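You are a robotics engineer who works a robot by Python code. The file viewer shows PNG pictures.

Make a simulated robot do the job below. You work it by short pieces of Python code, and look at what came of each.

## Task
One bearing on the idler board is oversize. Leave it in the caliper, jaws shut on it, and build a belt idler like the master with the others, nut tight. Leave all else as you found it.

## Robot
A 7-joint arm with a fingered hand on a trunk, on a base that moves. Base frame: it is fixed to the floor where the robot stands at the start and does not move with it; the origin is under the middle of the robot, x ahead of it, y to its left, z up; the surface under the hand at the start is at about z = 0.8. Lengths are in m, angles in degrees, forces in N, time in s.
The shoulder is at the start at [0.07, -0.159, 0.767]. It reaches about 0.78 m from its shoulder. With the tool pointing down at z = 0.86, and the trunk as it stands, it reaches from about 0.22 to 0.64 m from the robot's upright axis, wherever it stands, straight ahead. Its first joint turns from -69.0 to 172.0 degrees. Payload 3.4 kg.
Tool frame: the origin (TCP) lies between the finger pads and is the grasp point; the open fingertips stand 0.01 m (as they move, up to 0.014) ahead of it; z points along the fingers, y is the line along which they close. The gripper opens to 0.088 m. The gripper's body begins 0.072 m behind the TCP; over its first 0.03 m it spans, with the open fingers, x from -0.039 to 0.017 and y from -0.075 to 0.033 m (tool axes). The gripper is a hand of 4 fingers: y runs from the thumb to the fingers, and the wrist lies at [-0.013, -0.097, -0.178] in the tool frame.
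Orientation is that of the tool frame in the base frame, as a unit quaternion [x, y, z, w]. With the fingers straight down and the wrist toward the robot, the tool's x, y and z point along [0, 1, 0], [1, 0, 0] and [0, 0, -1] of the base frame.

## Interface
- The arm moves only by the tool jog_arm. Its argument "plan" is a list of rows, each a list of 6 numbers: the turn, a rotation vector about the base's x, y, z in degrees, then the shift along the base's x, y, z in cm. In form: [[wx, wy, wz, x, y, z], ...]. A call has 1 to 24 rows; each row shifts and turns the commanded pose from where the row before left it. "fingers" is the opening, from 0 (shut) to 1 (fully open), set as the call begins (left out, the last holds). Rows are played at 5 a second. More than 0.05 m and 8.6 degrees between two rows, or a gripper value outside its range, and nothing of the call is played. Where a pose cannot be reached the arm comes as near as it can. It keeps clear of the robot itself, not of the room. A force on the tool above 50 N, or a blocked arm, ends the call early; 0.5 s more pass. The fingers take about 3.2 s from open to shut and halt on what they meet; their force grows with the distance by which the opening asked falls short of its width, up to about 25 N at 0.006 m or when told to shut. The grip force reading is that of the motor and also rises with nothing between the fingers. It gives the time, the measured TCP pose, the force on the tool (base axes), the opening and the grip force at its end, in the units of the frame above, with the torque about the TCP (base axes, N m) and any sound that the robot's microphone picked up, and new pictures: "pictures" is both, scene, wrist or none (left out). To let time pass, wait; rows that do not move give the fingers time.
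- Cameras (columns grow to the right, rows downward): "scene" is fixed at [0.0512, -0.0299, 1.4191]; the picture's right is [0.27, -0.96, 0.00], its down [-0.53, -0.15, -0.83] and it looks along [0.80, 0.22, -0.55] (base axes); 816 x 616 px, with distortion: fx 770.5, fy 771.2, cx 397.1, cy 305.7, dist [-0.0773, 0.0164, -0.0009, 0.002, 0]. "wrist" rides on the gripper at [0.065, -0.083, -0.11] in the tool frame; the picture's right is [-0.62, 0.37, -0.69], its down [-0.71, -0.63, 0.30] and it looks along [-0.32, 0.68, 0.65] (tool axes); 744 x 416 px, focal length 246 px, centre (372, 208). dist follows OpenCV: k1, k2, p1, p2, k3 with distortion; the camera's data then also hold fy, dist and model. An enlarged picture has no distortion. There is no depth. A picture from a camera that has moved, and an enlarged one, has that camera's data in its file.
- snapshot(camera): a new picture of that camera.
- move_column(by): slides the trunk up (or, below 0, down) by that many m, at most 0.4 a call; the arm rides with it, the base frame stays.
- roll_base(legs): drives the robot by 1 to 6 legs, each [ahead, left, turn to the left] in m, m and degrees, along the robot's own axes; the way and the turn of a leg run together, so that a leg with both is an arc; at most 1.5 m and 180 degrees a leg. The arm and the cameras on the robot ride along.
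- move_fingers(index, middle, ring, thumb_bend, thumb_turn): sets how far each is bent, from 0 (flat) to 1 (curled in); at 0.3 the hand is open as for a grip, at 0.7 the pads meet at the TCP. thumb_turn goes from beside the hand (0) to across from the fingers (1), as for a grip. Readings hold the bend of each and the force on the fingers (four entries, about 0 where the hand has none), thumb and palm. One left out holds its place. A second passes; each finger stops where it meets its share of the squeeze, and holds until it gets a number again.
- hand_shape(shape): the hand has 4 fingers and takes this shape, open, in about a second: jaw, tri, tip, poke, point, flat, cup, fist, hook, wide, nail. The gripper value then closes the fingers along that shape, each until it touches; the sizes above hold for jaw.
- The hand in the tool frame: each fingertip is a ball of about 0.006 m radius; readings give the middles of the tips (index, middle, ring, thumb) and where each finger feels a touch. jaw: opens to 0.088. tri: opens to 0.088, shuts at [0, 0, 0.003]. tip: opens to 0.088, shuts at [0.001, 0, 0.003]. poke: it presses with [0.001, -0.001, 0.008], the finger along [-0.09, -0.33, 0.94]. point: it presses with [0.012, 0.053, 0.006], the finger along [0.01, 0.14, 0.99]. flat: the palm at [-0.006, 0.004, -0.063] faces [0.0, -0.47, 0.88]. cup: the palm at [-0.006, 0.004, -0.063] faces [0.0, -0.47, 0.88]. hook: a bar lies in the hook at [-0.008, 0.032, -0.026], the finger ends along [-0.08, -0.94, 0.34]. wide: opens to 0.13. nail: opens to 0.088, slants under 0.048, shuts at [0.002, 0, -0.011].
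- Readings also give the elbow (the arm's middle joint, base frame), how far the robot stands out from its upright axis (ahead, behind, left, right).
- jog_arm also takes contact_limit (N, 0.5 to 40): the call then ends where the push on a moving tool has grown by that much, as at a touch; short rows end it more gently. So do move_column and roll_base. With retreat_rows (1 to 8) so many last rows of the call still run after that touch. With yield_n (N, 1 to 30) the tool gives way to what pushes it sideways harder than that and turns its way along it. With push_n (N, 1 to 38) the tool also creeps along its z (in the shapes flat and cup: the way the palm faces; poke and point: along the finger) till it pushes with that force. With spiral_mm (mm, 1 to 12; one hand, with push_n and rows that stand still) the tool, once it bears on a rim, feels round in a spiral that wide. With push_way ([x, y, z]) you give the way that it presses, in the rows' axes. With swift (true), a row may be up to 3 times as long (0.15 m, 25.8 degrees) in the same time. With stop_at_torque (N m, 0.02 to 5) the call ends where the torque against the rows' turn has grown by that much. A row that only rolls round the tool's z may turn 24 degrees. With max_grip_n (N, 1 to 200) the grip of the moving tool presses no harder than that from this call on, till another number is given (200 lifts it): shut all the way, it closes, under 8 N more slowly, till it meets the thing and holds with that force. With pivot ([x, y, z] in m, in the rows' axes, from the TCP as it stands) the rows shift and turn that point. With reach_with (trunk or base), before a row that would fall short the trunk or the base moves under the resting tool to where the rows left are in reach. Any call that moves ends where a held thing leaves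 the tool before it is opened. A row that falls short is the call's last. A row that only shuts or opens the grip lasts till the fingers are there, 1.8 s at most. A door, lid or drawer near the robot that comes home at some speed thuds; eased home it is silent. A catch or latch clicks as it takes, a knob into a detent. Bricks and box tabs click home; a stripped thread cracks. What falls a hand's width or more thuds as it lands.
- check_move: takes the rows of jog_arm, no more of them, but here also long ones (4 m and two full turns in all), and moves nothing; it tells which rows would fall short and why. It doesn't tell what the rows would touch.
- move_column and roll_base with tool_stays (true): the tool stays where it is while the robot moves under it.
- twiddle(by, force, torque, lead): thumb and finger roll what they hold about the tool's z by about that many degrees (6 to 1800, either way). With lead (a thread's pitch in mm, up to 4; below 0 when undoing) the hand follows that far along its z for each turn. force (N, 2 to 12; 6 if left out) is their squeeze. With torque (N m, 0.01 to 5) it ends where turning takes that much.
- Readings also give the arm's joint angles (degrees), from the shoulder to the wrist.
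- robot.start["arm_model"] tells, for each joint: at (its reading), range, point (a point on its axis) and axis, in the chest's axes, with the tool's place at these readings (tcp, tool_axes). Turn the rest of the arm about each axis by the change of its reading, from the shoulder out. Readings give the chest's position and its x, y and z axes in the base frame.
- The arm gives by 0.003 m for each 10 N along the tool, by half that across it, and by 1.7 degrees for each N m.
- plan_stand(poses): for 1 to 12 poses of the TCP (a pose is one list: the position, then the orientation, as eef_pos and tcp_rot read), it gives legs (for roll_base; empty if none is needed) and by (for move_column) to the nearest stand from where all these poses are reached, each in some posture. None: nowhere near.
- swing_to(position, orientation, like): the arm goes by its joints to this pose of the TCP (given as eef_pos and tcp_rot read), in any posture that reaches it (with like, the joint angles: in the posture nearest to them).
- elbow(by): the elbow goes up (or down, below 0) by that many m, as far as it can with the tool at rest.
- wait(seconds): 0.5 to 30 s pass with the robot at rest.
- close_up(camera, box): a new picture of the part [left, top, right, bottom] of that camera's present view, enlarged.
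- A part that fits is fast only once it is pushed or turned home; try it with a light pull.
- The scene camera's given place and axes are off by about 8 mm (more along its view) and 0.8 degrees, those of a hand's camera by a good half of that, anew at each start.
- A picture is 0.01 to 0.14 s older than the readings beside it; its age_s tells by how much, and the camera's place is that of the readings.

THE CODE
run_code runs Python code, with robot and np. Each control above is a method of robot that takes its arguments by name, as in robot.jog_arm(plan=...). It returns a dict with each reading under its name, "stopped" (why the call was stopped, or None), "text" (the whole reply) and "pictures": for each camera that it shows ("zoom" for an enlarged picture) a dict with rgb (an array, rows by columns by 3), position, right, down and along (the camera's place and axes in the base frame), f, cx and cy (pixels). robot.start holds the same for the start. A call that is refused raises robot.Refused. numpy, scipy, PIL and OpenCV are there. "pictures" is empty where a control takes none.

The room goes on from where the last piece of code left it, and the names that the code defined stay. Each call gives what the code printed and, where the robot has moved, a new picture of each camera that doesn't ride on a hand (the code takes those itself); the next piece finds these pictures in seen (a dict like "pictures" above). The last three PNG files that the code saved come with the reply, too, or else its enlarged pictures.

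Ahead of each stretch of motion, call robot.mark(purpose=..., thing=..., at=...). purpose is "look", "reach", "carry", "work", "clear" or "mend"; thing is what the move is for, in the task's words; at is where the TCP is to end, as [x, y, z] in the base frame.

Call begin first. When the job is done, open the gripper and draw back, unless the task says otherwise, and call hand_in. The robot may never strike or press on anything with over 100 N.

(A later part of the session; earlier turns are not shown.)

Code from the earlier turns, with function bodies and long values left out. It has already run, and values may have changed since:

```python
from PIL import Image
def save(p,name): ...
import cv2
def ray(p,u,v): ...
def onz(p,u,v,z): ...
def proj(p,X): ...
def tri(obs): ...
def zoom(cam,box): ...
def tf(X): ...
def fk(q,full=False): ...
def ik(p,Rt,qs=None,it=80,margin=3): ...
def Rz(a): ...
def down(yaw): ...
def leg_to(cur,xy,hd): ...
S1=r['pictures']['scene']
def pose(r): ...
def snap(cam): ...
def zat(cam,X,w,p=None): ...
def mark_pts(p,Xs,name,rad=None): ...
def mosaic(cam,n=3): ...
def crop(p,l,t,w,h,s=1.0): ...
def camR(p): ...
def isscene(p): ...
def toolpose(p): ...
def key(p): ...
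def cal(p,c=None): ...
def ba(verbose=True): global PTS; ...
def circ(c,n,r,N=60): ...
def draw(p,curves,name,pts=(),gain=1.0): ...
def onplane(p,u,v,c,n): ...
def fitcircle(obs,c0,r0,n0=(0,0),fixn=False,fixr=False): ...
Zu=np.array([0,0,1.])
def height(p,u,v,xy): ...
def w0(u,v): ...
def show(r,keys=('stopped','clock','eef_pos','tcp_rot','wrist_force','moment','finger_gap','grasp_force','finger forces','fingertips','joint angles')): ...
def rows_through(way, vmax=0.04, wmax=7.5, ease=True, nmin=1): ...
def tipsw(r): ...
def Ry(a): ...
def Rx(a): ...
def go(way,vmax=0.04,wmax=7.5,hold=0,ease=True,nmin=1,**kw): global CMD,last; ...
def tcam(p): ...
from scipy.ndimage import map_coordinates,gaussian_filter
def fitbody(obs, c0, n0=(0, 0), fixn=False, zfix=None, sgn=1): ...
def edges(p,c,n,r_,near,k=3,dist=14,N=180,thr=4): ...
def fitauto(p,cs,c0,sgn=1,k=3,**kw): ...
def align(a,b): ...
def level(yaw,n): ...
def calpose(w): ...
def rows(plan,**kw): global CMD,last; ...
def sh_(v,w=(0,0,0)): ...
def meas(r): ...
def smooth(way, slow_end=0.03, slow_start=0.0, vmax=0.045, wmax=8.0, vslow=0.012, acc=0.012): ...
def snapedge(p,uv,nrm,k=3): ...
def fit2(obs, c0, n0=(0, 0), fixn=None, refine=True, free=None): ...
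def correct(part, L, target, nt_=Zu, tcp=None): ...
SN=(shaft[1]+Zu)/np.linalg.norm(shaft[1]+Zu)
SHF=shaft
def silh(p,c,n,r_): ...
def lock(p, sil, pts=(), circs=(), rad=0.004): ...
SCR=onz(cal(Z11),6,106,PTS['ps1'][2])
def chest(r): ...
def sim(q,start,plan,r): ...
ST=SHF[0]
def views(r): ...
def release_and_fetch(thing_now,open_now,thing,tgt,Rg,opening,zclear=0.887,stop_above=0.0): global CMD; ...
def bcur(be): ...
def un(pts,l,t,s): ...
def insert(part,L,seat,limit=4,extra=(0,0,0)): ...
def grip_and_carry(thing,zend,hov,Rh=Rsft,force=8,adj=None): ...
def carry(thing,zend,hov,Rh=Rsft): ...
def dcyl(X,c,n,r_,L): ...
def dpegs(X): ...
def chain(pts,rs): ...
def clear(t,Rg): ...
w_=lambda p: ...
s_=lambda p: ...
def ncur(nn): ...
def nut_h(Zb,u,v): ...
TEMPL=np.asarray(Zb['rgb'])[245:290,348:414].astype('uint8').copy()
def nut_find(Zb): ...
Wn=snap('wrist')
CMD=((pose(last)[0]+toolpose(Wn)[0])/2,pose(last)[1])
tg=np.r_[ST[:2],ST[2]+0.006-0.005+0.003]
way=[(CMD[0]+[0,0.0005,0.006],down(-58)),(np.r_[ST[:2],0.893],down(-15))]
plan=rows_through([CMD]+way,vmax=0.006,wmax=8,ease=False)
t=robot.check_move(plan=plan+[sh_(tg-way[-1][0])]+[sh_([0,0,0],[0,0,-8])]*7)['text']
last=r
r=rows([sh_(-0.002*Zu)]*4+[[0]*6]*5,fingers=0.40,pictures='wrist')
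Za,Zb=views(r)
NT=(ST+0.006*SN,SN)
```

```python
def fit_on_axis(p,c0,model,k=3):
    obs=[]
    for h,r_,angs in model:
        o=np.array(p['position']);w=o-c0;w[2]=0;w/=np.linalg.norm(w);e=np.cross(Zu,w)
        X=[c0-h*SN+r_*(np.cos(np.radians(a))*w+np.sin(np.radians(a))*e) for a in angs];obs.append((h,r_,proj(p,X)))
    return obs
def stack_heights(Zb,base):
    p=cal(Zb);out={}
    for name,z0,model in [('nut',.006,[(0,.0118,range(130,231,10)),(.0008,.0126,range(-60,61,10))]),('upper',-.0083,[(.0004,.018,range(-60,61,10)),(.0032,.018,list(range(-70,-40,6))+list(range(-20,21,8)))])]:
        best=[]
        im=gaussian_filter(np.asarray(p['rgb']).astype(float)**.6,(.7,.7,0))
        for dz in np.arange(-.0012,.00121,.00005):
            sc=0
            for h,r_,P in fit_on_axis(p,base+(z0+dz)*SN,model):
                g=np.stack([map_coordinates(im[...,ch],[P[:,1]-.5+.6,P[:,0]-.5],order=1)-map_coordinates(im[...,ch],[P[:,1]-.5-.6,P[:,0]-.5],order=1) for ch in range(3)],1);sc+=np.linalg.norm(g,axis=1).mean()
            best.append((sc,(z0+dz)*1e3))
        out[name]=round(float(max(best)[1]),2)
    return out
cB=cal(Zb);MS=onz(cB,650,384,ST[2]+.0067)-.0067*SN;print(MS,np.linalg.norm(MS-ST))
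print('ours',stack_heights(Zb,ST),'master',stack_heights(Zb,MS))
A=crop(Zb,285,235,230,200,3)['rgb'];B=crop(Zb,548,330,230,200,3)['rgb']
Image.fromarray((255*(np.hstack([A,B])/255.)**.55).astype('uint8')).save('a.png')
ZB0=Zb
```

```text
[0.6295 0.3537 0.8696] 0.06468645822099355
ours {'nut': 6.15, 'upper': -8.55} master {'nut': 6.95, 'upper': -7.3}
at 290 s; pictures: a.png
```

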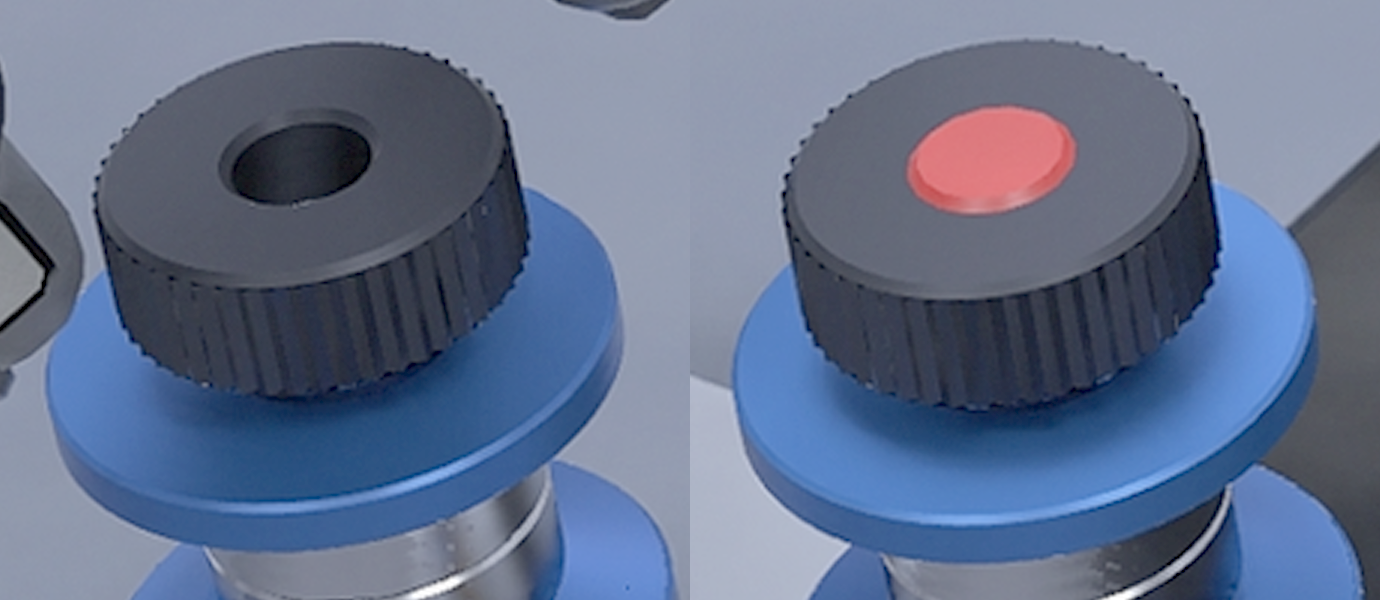

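```python
r=rows([sh_([0.0005,-0.0005,-0.005]),sh_([0.0002,-0.0002,-0.004]),sh_(-0.0023*Zu)]);show(r)
r=rows([[0]*6]*3,fingers=0,max_grip_n=18,pictures='wrist');print(r['text']);print(CMD[0],meas(r)[0])
Za,Zb=views(r);ZA1,ZB1=Za,Zb
```

```text
{'stopped': None, 'clock': 291.3, 'eef_pos': [0.6425, 0.4168, 0.8737], 'tcp_rot': [0.792, 0.611, 0.0, -0.001], 'wrist_force': [-0.6, 0.0, -0.1], 'moment': [-0.05, -0.03, 0.07], 'finger_gap': 0.0352, 'grasp_force': 0.1, 'finger forces': [0.1, 0.0, 0.0, 0.0, 0.0, 0.0], 'fingertips': [[0.0072, 0.023, 0.0029], [-0.0067, 0.0239, 0.003], [-0.0207, -0.0063, -0.0459], [-0.0002, -0.0243, 0.0025]], 'joint angles': [94.7, 138.7, 108.5, 100.1, -77.2, -77.1, -19.8]}
clock: 293.1
eef_pos: [0.6426, 0.4166, 0.8733]
tcp_rot: [0.792, 0.611, 0.001, -0.001]
wrist_force: [0.1, 1.7, -0.1]
mean force: [0.0, 0.8, 0.36]
moment: [0.01, 0.01, 0.0]
finger_gap: 0.0166
grasp_force: 17.9
shape: tri
bend: [0.62, 0.62, 0.99, 0.61, 1.0]
finger forces: [8.5, 8.7, 0.0, 0.0, 16.4, 0.1]
fingertips: [[0.0069, 0.0137, 0.0027], [-0.0065, 0.014, 0.0032], [-0.021, -0.0061, -0.0511], [0.0003, -0.0168, 0.0034]]
touch: [[0.0069, 0.0115, 0.0034], [-0.0062, 0.0105, 0.0034], -, [-0.0009, -0.0133, 0.003]]
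joint angles: [94.8, 138.6, 108.3, 100.0, -77.2, -77.0, -19.9]
elbow: [0.3429, 0.6107, 0.944]
joints allow a turn about the tool's z of: [240.0, -130.0]
trunk travel left (down, up): [-0.572, 0.268]
robot x, y, heading: [0.4393, 0.984, 3.6]
stands out: [0.255, 0.249, 0.254, 0.622]
chest position: [0.4398, 0.9812, 0.9504]
chest axes: [[0.998, 0.0631, 0.001], [-0.0631, 0.998, 0.0016], [-0.0009, -0.0016, 1.0]]
[0.6431 0.4164 0.8737] [0.6429 0.417  0.874 ]
at 293 s; pictures: scene, a.png, b.png
```

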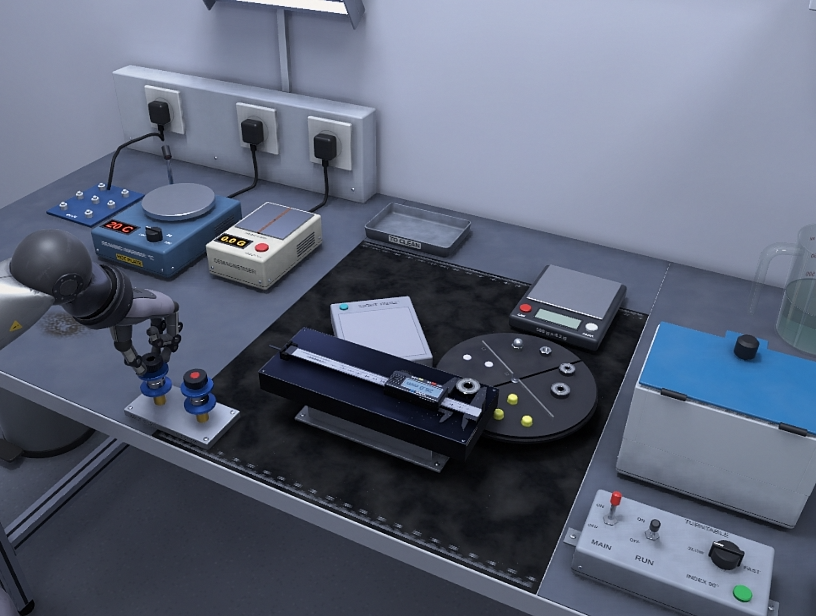

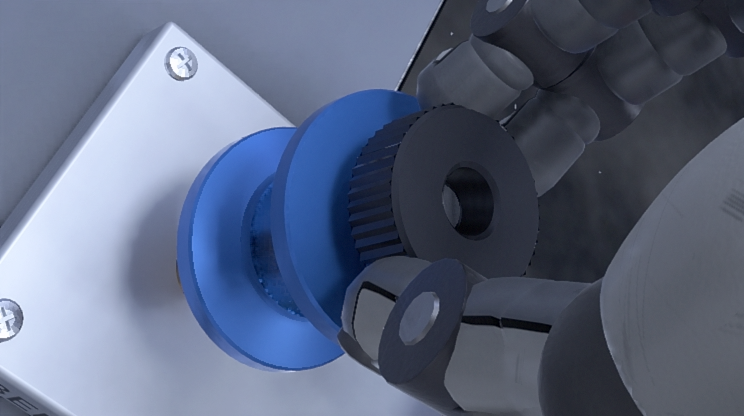

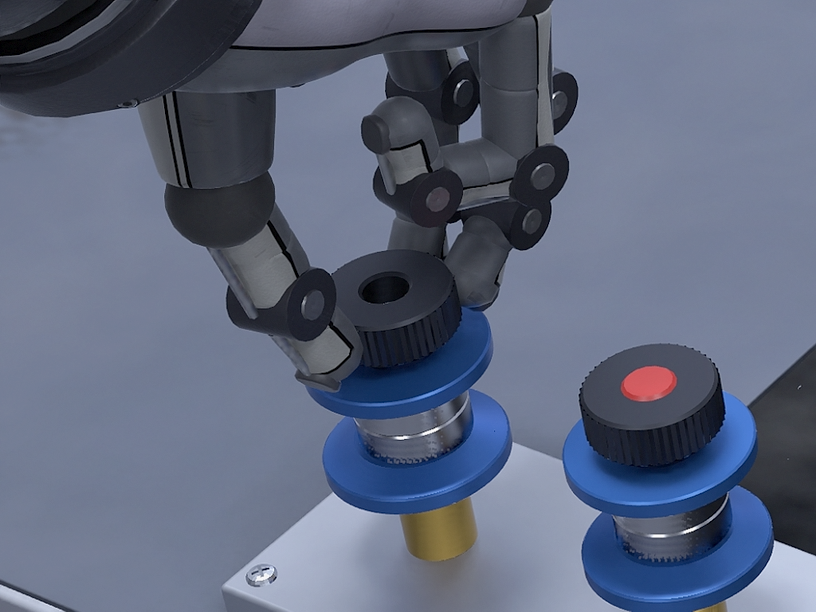

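```python
robot.mark(purpose='work',thing='nut: tighten',at=list(map(float,CMD[0])))
r=rows([sh_([0,0,0],[0,0,-2.5])]*22,stop_at_torque=0.22,pivot=[-0.0006,0.0002,0.0],pictures='wrist');print(r['text']);print(CMD[0],meas(r)[0])
def yaw_of(r): y=pose(r)[1][:,1];return np.degrees(np.arctan2(y[1],y[0]))
print('yaw',yaw_of(r))
Za,Zb=views(r);print(stack_heights(Zb,ST))
A=crop(ZB1,285,235,230,200,3)['rgb'];B=crop(Zb,285,235,230,200,3)['rgb']
Image.fromarray((255*(np.hstack([A,B])/255.)**.55).astype('uint8')).save('c.png')
```

```text
clock: 296.8
eef_pos: [0.6428, 0.4188, 0.8723]
tcp_rot: [0.903, 0.429, -0.001, -0.003]
wrist_force: [0.7, 1.5, 1.1]
moment: [0.0, -0.02, 0.2]
finger_gap: 0.0158
grasp_force: 18.2
shape: tri
bend: [0.64, 0.62, 1.0, 0.61, 1.0]
finger forces: [10.3, 9.1, 0.0, 0.1, 16.4, 0.1]
fingertips: [[0.0076, 0.0132, 0.0033], [-0.0076, 0.0156, 0.0022], [-0.0206, -0.0037, -0.0557], [0.0001, -0.0159, 0.0019]]
touch: [[0.0061, 0.0102, 0.0033], [-0.0061, 0.0116, 0.0033], -, [0.0008, -0.0126, 0.0025]]
joint angles: [88.7, 142.6, 109.6, 110.2, -89.7, -71.3, 11.8]
elbow: [0.328, 0.623, 0.9622]
joints allow a turn about the tool's z of: [220.0, -150.0]
trunk travel left (down, up): [-0.571, 0.269]
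robot x, y, heading: [0.4393, 0.9839, 3.6]
stands out: [0.255, 0.249, 0.254, 0.623]
chest position: [0.4407, 0.9818, 0.9481]
chest axes: [[0.998, 0.063, 0.0008], [-0.0631, 0.998, 0.0018], [-0.0007, -0.0019, 1.0]]
stopped in row 11: the torque grew by the amount asked; the commanded pose is now the measured one
[0.6428 0.4188 0.8723] [0.643  0.4195 0.8729]
yaw -39.17666031278506
{'nut': 6.15, 'upper': -8.55}
at 297 s; pictures: scene, a.png, b.png, c.png
```

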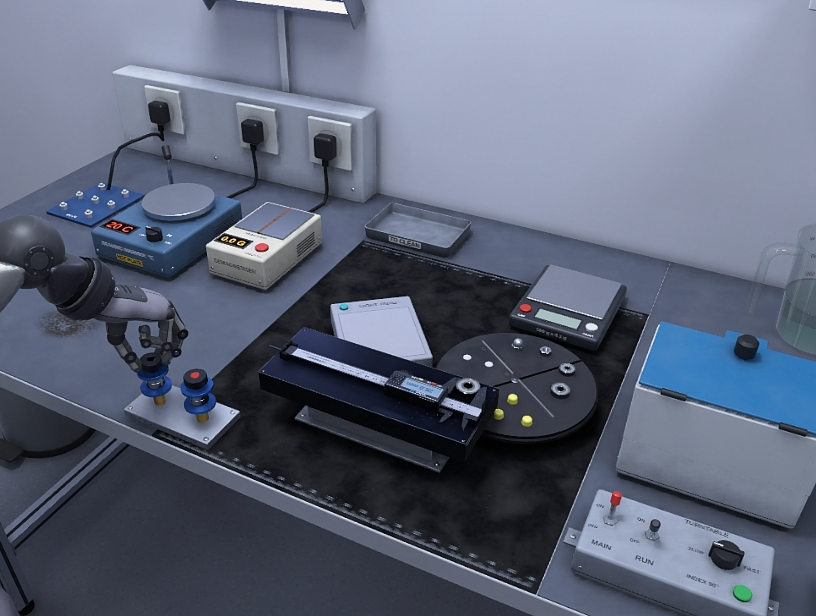

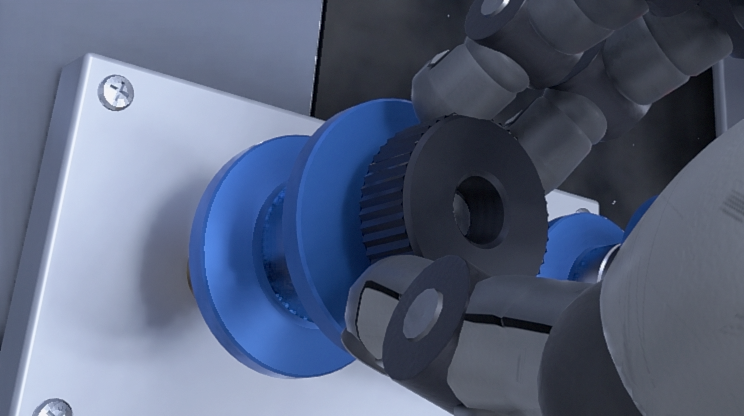

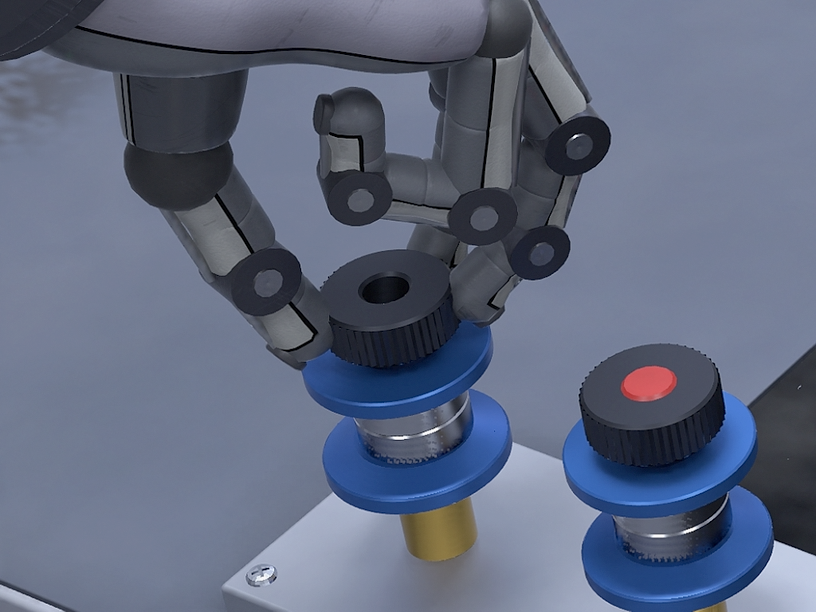

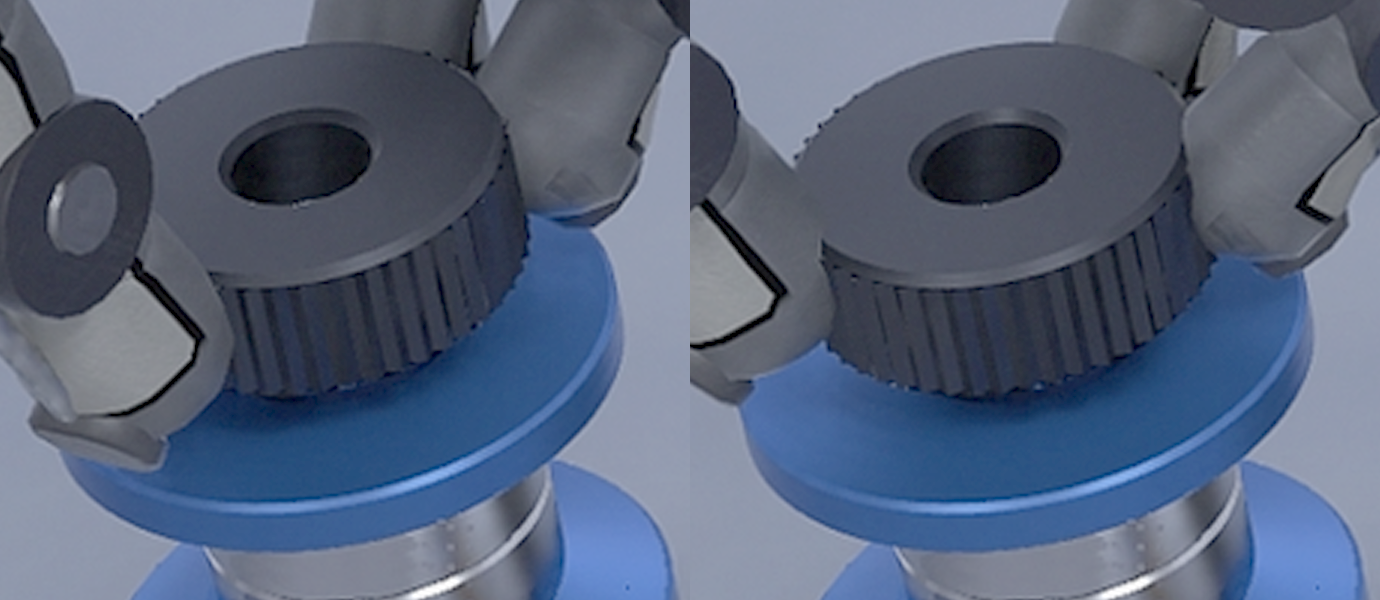

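```python
def knurl(p,c,a0,a1):
    p=cal(p) ;im=np.asarray(p['rgb']).astype(float).mean(2);A=np.arange(a0,a1,.25);out=0
    for h in np.arange(.0018,.0085,.0005):
        X=c-h*SN+.0128*np.stack([np.cos(np.radians(A)),np.sin(np.radians(A)),0*A],1);P=proj(p,X)
        out=out+map_coordinates(im,[P[:,1]-.5,P[:,0]-.5],order=1)
    out=out/14;return A,out-gaussian_filter(out,16)
c=ST+.00615*SN
for z in (ZB0,ZB1,Zb):
    A,s=knurl(z,c,-140,-95)
    sp_=[(abs((s*np.exp(1j*N*np.radians(A))).sum()),N) for N in range(30,80)];N=max(sp_)[1]
    print(N,[(n,round(float(np.degrees(np.angle((s*np.exp(1j*n*np.radians(A+117))).sum()))/n),2)) for n in (48,N)])
```

```text
48 [(48, 1.76), (48, 1.76)]
48 [(48, 1.75), (48, 1.75)]
48 [(48, -0.97), (48, -0.97)]
at 297 s; pictures: none, as the robot has not moved
```

```python
ZB2=Zb
r=rows([sh_([0,-0.0003,0.0002],[0,0,-1.5])]*4+[sh_([0,0,0],[0,0,-1.5])]*14,stop_at_torque=0.14,max_grip_n=22,pivot=[-0.0005,-0.0005,0.0],pictures='wrist');print(r['text']);print(CMD[0],meas(r)[0])
print('yaw',yaw_of(r))
Za,Zb=views(r);print(stack_heights(Zb,ST))
def phase(z):
    A,s=knurl(z,c,-140,-105);return round(float(np.degrees(np.angle((s*np.exp(1j*48*np.radians(A+117))).sum()))/48),2)
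print(phase(ZB2),phase(Zb))
```

```text
clock: 300.9
eef_pos: [0.648, 0.4143, 0.8746]
tcp_rot: [0.978, 0.208, 0.001, 0.001]
wrist_force: [10.3, -7.5, 2.3]
moment: [-0.02, -0.04, 0.13]
finger_gap: 0.0038
grasp_force: 22.3
shape: tri
bend: [0.69, 0.65, 1.0, 0.74, 0.96]
finger forces: [0.1, 11.1, 0.0, 0.0, 0.1, 0.0]
fingertips: [[0.0092, 0.0068, 0.0033], [-0.0071, 0.0098, 0.0041], [-0.0206, -0.0037, -0.0557], [0.012, 0.0035, -0.0035]]
touch: [-, [-0.0063, 0.0066, 0.0042], -, -]
joint angles: [80.5, 141.7, 111.8, 115.8, -103.1, -74.7, 47.5]
elbow: [0.3346, 0.6242, 0.9925]
joints allow a turn about the tool's z of: [190.0, -180.0]
trunk travel left (down, up): [-0.571, 0.269]
robot x, y, heading: [0.4393, 0.9839, 3.6]
stands out: [0.255, 0.249, 0.254, 0.626]
chest position: [0.4416, 0.9788, 0.9482]
chest axes: [[0.998, 0.0631, -0.0012], [-0.0631, 0.998, 0.0033], [0.0014, -0.0033, 1.0]]
[0.6428 0.4176 0.8731] [0.648  0.4136 0.8752]
yaw -65.98668808133601
{'nut': 6.1, 'upper': -8.55}
-0.96 -2.0
at 301 s; pictures: scene, a.png, b.png
```

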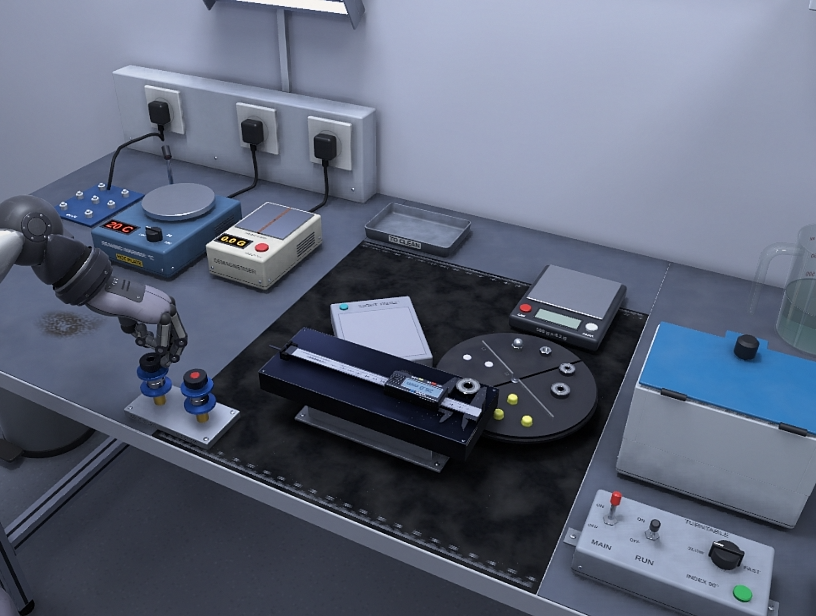

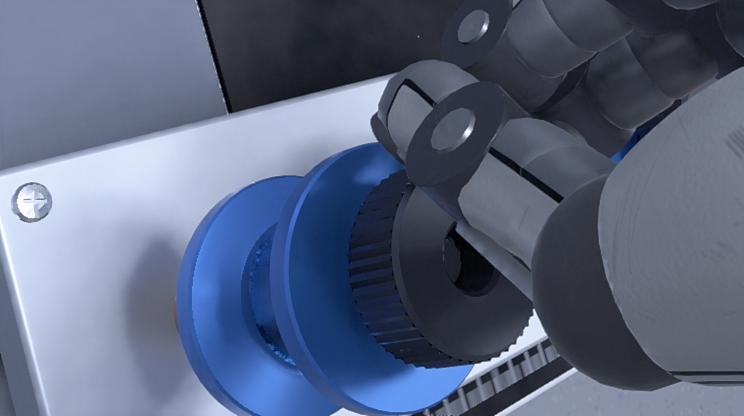

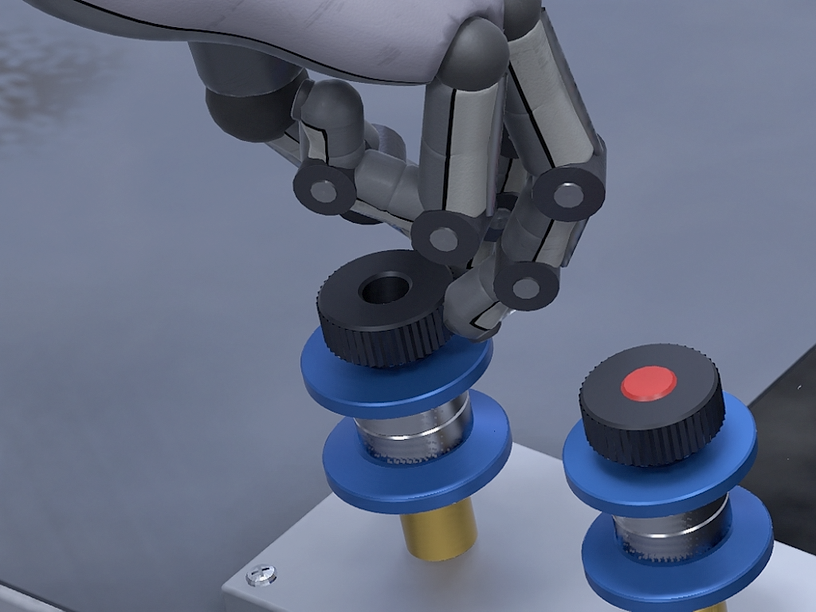

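```python
robot.mark(purpose='clear',thing='nut',at=[0.655,0.42,0.905])
r=rows([sh_([0.0055,-0.004,0.003]),sh_([0.001,0,0.007]),sh_([0.002,0.002,0.011],[0,0,5]),sh_([0.004,0.004,0.011],[0,0,8])],fingers=0.5,pictures='wrist');print(r['text'])
Wf=r['pictures']['wrist']
Za=zat('wrist',ST-0.008*Zu,124,cal(Wf));Zb=zoom('scene',[87,310,223,413]);draw(Za,[],'a.png',gain=1.8);draw(Zb,[],'b.png',gain=1.3)
print(stack_heights(Zb,ST),stack_heights(Zb,MS),phase(Zb))
Zw=zat('wrist',(ST+MS)/2-0.02*Zu,260,cal(Wf));draw(Zw,[],'c.png',gain=1.5)
```

```text
clock: 302.5
eef_pos: [0.6562, 0.4186, 0.9065]
tcp_rot: [0.949, 0.317, 0.002, -0.003]
wrist_force: [-0.1, -1.2, -0.4]
moment: [-0.01, -0.01, -0.02]
finger_gap: 0.0444
grasp_force: 0.1
shape: tri
bend: [0.5, 0.5, 0.95, 0.5, 1.0]
finger forces: [0.0, 0.0, 0.0, 0.0, 0.0, 0.0]
fingertips: [[0.0071, 0.0277, 0.0042], [-0.0069, 0.028, 0.0035], [-0.0215, -0.0061, -0.0474], [0.0001, -0.0288, 0.0016]]
joint angles: [81.5, 139.8, 117.2, 110.9, -94.5, -75.8, 31.1]
elbow: [0.3419, 0.6192, 0.9925]
joints allow a turn about the tool's z of: [180.0, -130.0]
trunk travel left (down, up): [-0.571, 0.269]
robot x, y, heading: [0.4393, 0.984, 3.6]
stands out: [0.255, 0.249, 0.254, 0.631]
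chest position: [0.4409, 0.9796, 0.9486]
chest axes: [[0.998, 0.0632, 0.0009], [-0.0632, 0.998, 0.0019], [-0.0008, -0.0019, 1.0]]
{'nut': 6.1, 'upper': -8.55} {'nut': 6.95, 'upper': -7.3} -1.96
at 303 s; pictures: scene, a.png, b.png, c.png
```

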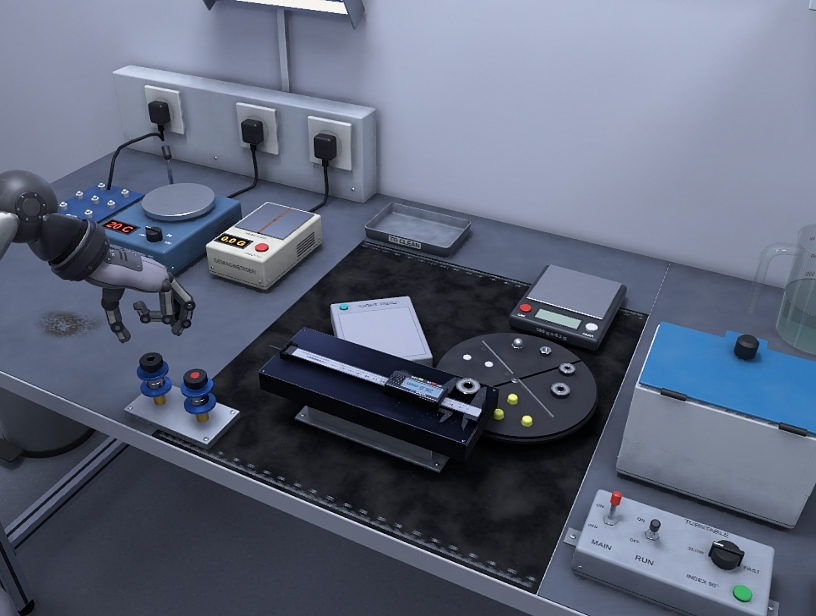

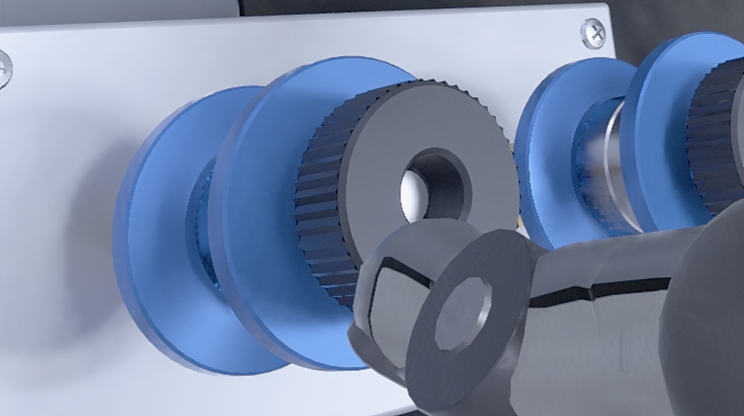

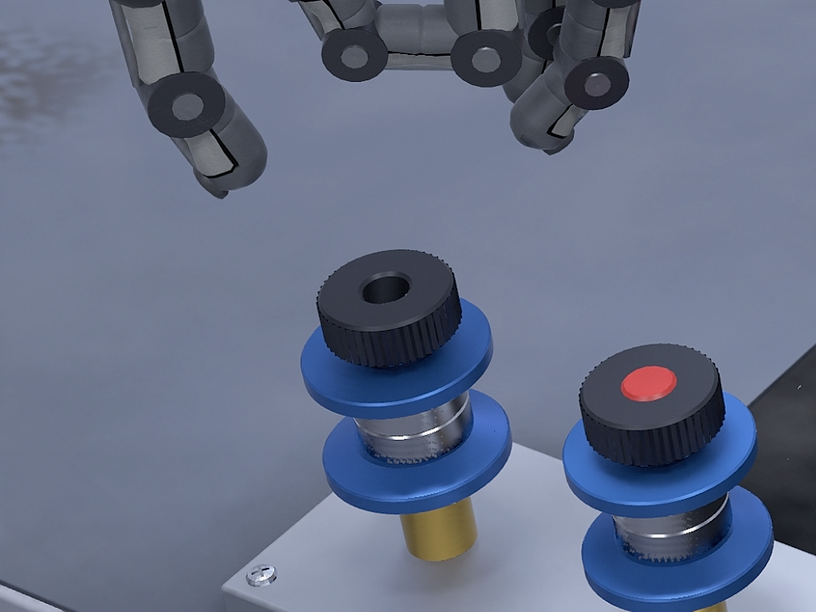

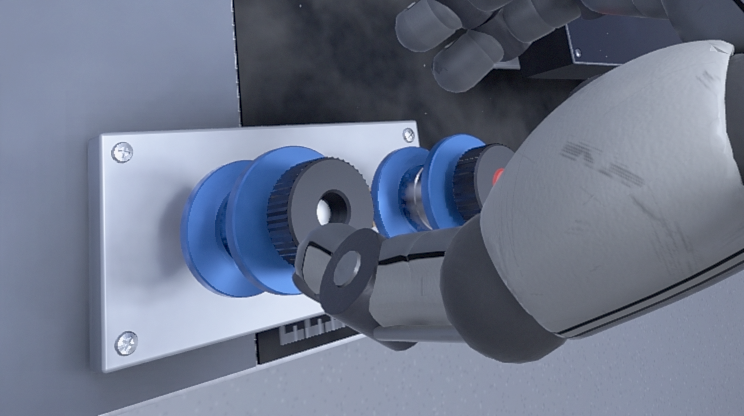

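```python
cs_=cal(Zb)
lock(Zw,[],pts=[(SCR,122,152),(PTS['ps1'],127,342),(ST+.0061*SN,334,207)])
cw=cal(Za);Zm=zat('wrist',MS-0.004*Zu,124,cal(Wf));cmw=cal(Zm)
def auto(c0,views_,it=3):
    c=c0.copy()
    for _ in range(it):
        obs=[(p,[(h,r_,list(P)) for h,r_,P in fit_on_axis(p,c,m)]) for p,m in views_]
        c,n=fit2(obs,c,n0=SN[:2]/SN[2],fixn=3000)
    return c,obs
import io,contextlib
with contextlib.redirect_stdout(io.StringIO()):
    sN=[(0,.0118,range(140,221,10)),(.0008,.0126,range(-60,61,10))];sF=[(.0004,.018,list(range(-105,-84,5))+list(range(85,106,5))),(.0032,.018,list(range(-70,71,10)))]
    n1,o1=auto(ST+.0061*SN,[(cs_,sN),(cw,[(.0008,.0126,range(-80,21,10)),(0,.0118,range(-80,21,10))])])
    f1_,o2=auto(ST-.0083*SN,[(cs_,sF),(cw,[(.0004,.018,range(-105,-69,7)),(.0032,.018,list(range(-60,81,10)))])])
    n2,o3=auto(MS+.0069*SN,[(cs_,sN),(cmw,[(.0008,.0126,range(-80,21,10)),(0,.0118,range(-80,21,10))])],5)
    f2_,o4=auto(n2-.0142*SN,[(cs_,sF),(cmw,[(.0004,.018,range(-105,-69,7)),(.0032,.018,list(range(-60,31,10)))])])
print('ours',(n1-ST)*1e3,(f1_-ST)*1e3,'nut-flange',(n1-f1_)*1e3);print('master',(n2-ST)*1e3,(f2_-ST)*1e3,'nut-flange',(n2-f2_)*1e3)
cur=[circ(x-h*SN,SN,r_) for x in (n1,n2) for h,r_ in [(.0008,.0126)]]+[circ(x-h*SN,SN,.018) for x in (f1_,f2_) for h in (.0004,.0032)]
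draw(cw,cur,'a.png',gain=1.8);draw(cmw,cur,'b.png',gain=1.8);draw(crop(cs_,280,230,510,310,2),cur,'c.png',gain=1.6)
```

```text
lock [-0.5592 -0.2231  0.2578] [-0.0363 -0.0394 -0.0743] res [ 0.7 -0.6 -0.8 -0.3  0.3  1.8]
ours [-0.1096  0.1341  6.1246] [-0.4231  0.2588 -8.4628] nut-flange [ 0.3136 -0.1247 14.5873]
master [-12.8264 -63.0014   6.6924] [-12.7947 -63.0634  -7.7794] nut-flange [-0.0317  0.062  14.4718]
at 303 s; pictures: a.png, b.png, c.png
```

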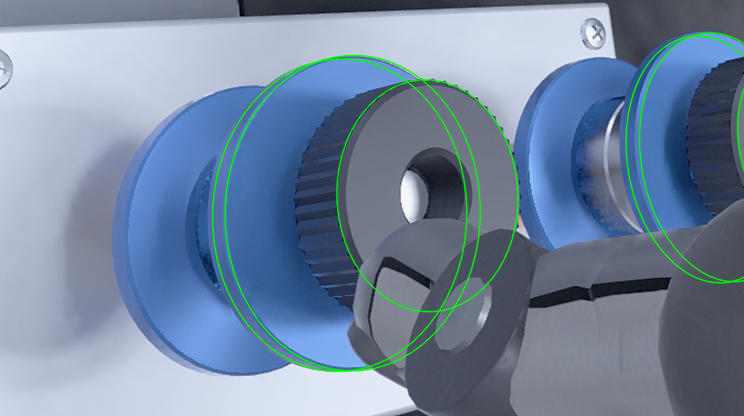

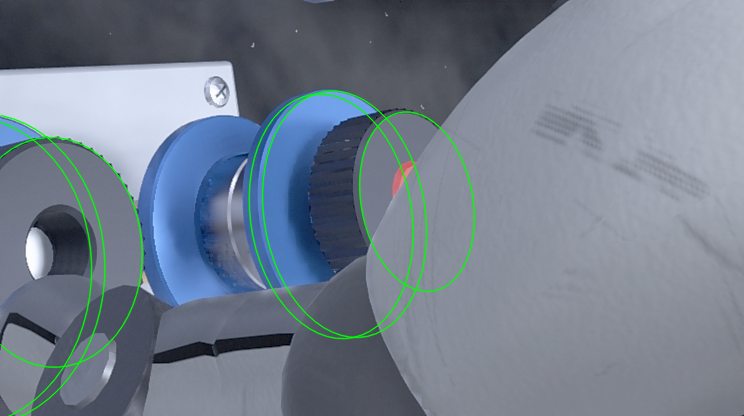

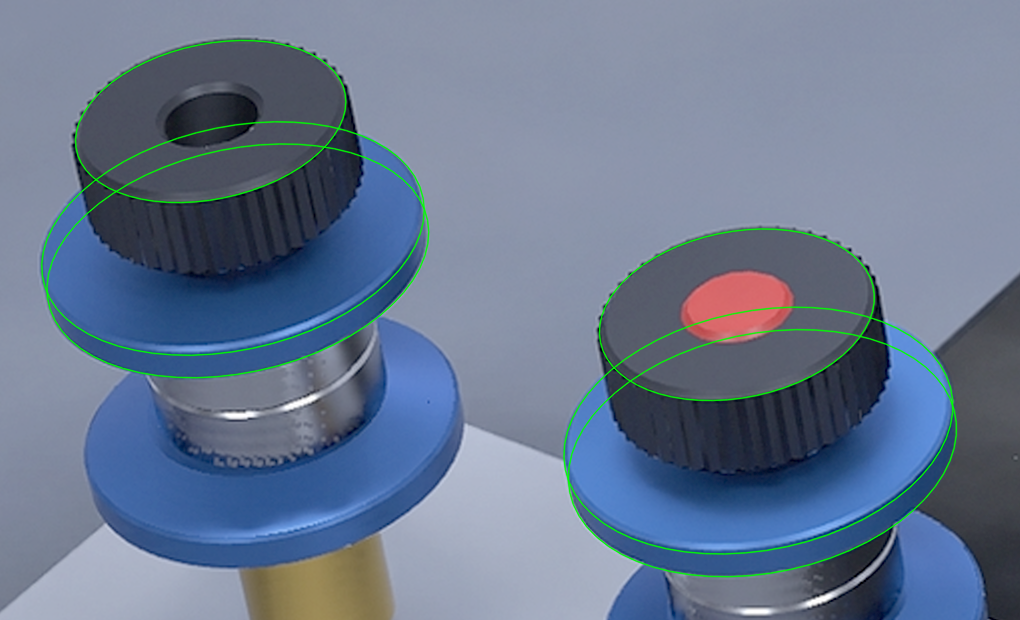

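```python
def edge_h(Z,base,z0,h,r_,angs):
    p=cal(Z);im=gaussian_filter(np.asarray(p['rgb']).astype(float).mean(2),.6);ds=np.arange(-.0008,.000801,.00002);G=[]
    for dz in ds:
        P=fit_on_axis(p,base+(z0+dz)*SN,[(h,r_,angs)])[0][2];G.append(map_coordinates(im,[P[:,1]-.5,P[:,0]-.5],order=3).mean())
    g=np.abs(np.gradient(np.array(G)));w=np.clip(g-.5*g.max(),0,None);return round(float((z0+(w@ds)/w.sum())*1e3),3)
Zb2=zoom('scene',[87,310,223,413])
for nm,Z in (('before',ZB0),('gripped',ZB1),('turn1',ZB2),('now',Zb),('now2',Zb2)):
    print(nm,'far edge',edge_h(Z,ST,.0061,0,.0118,range(150,211,2)),'hole near',edge_h(Z,ST,.0061,0,.0048,range(-40,41,3)),'hole far',edge_h(Z,ST,.0061,.0008,.004,range(140,221,3)),'master',edge_h(Z,MS,.0069,0,.0118,range(150,211,2)))
```

```text
before far edge 6.155 hole near 5.836 hole far 6.432 master 6.948
gripped far edge 6.169 hole near 5.837 hole far 6.441 master 6.95
turn1 far edge 6.156 hole near 5.792 hole far 6.401 master 6.951
now far edge 6.145 hole near 5.806 hole far 6.414 master 6.946
now2 far edge 6.145 hole near 5.804 hole far 6.414 master 6.946
at 303 s; pictures: 286_zoom.png
```

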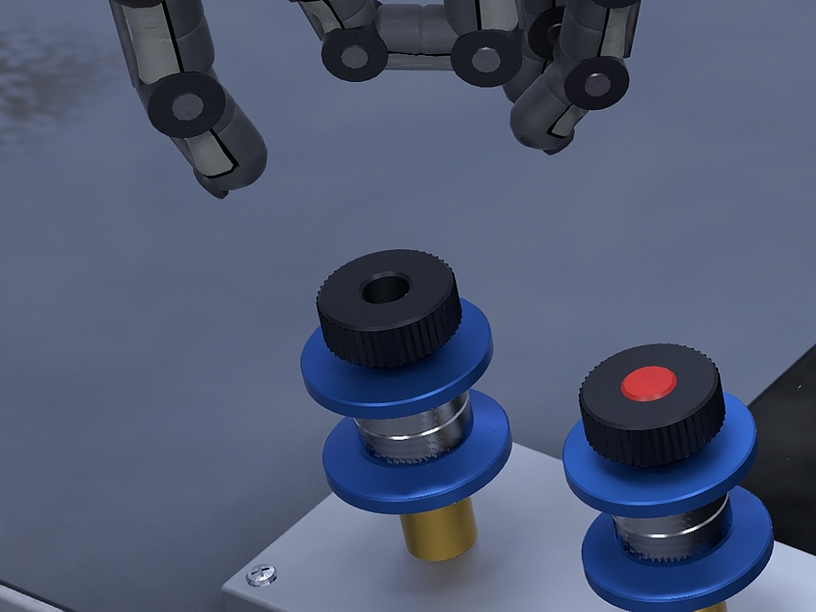

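```python
CMD=meas(last);pe=CMD[0]+[0.02,0.08,0.10]
robot.mark(purpose='clear',thing='finished belt idler',at=list(map(float,pe)))
plan=smooth([(CMD[0]+[0.003,0.012,0.035],down(-50)),(pe,down(-40))],slow_end=0.01,vmax=0.03,vslow=0.012);t=robot.check_move(plan=plan)['text'];print(len(plan),t[:60]);assert t.startswith('every row')
r=rows(plan,fingers=1.0,pictures='both');show(r)
SF=r['pictures']['scene']
draw(zoom('scene',[370,345,506,447]),[],'a.png',gain=1.4);draw(zoom('scene',[110,340,250,446]),[],'b.png',gain=1.2)
d=np.abs(cv2.GaussianBlur(np.asarray(SF['rgb']).astype('float32'),(0,0),1)-cv2.GaussianBlur(np.asarray(S1['rgb']).astype('float32'),(0,0),1)).max(2)
Image.fromarray(np.clip(d*4,0,255).astype('uint8')).save('c.png')
```

```text
6 every row is in reach
fingertips at the last pose, as now be
{'stopped': None, 'clock': 304.9, 'eef_pos': [0.676, 0.4975, 1.0072], 'tcp_rot': [0.906, 0.422, -0.001, 0.001], 'wrist_force': [1.0, -1.2, -0.3], 'moment': [0.0, 0.02, 0.01], 'finger_gap': 0.0833, 'grasp_force': 0.0, 'finger forces': [0.0, 0.0, 0.1, 0.0, 0.0, 0.1], 'fingertips': [[0.0069, 0.0491, 0.0016], [-0.0071, 0.0501, 0.0034], [-0.0215, -0.0061, -0.0474], [-0.0009, -0.0493, 0.0006]], 'joint angles': [79.6, 131.5, 141.4, 111.2, -84.2, -94.7, 27.9]}
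at 305 s; pictures: scene, a.png, b.png, c.png
```

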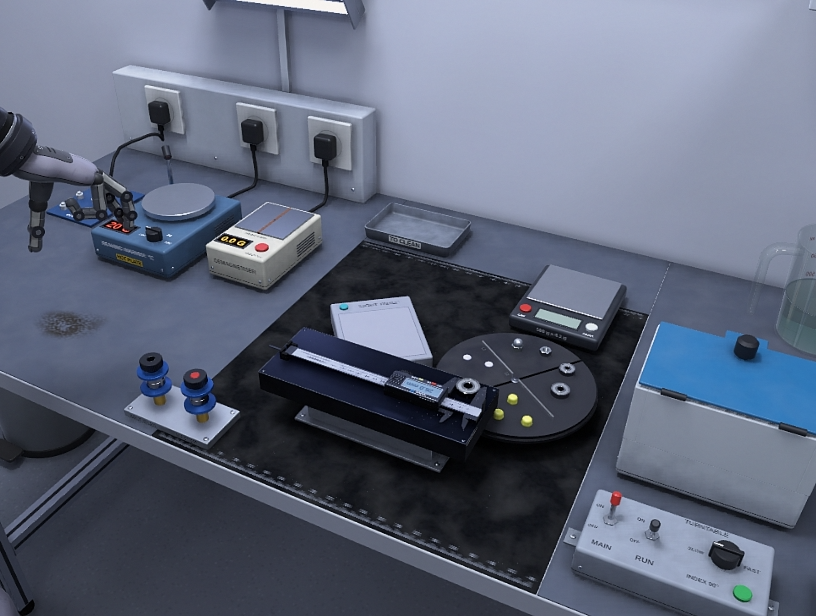

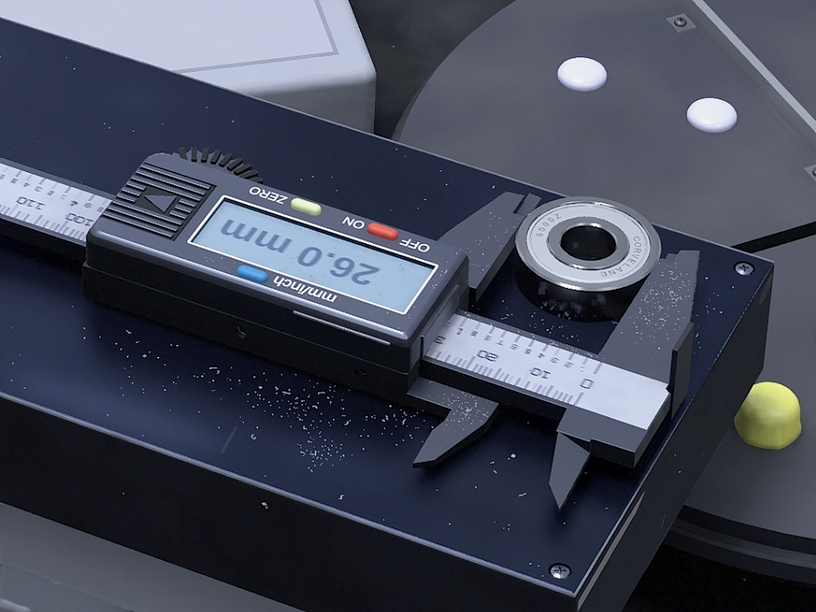

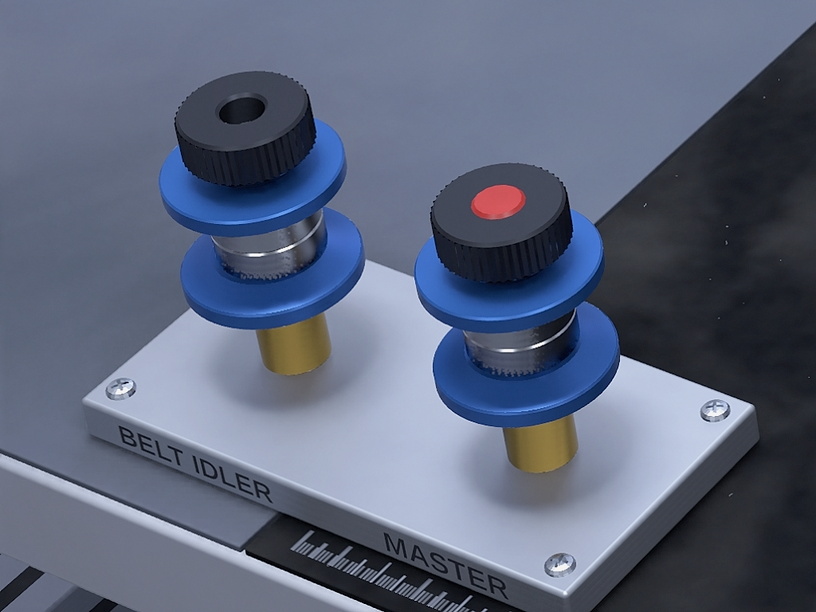

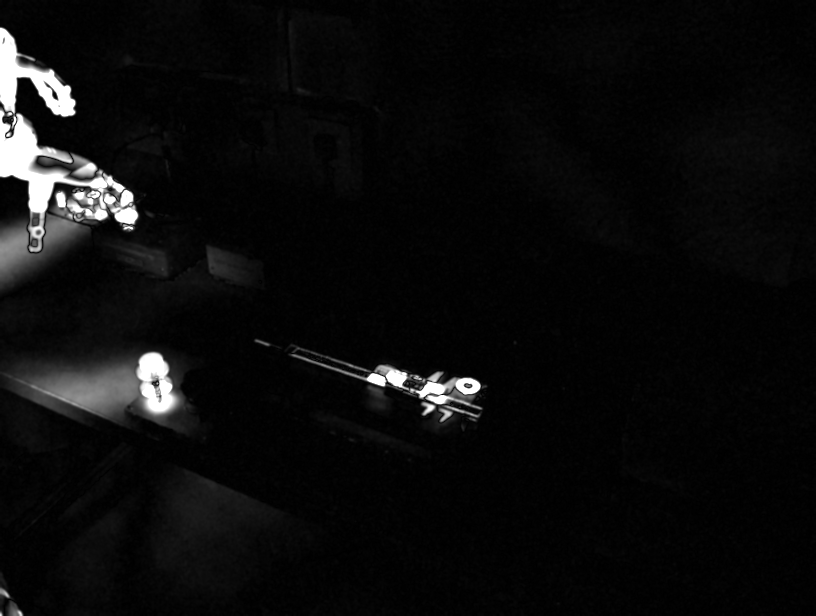

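Request:
hand_in()

```text
Handed in.
```

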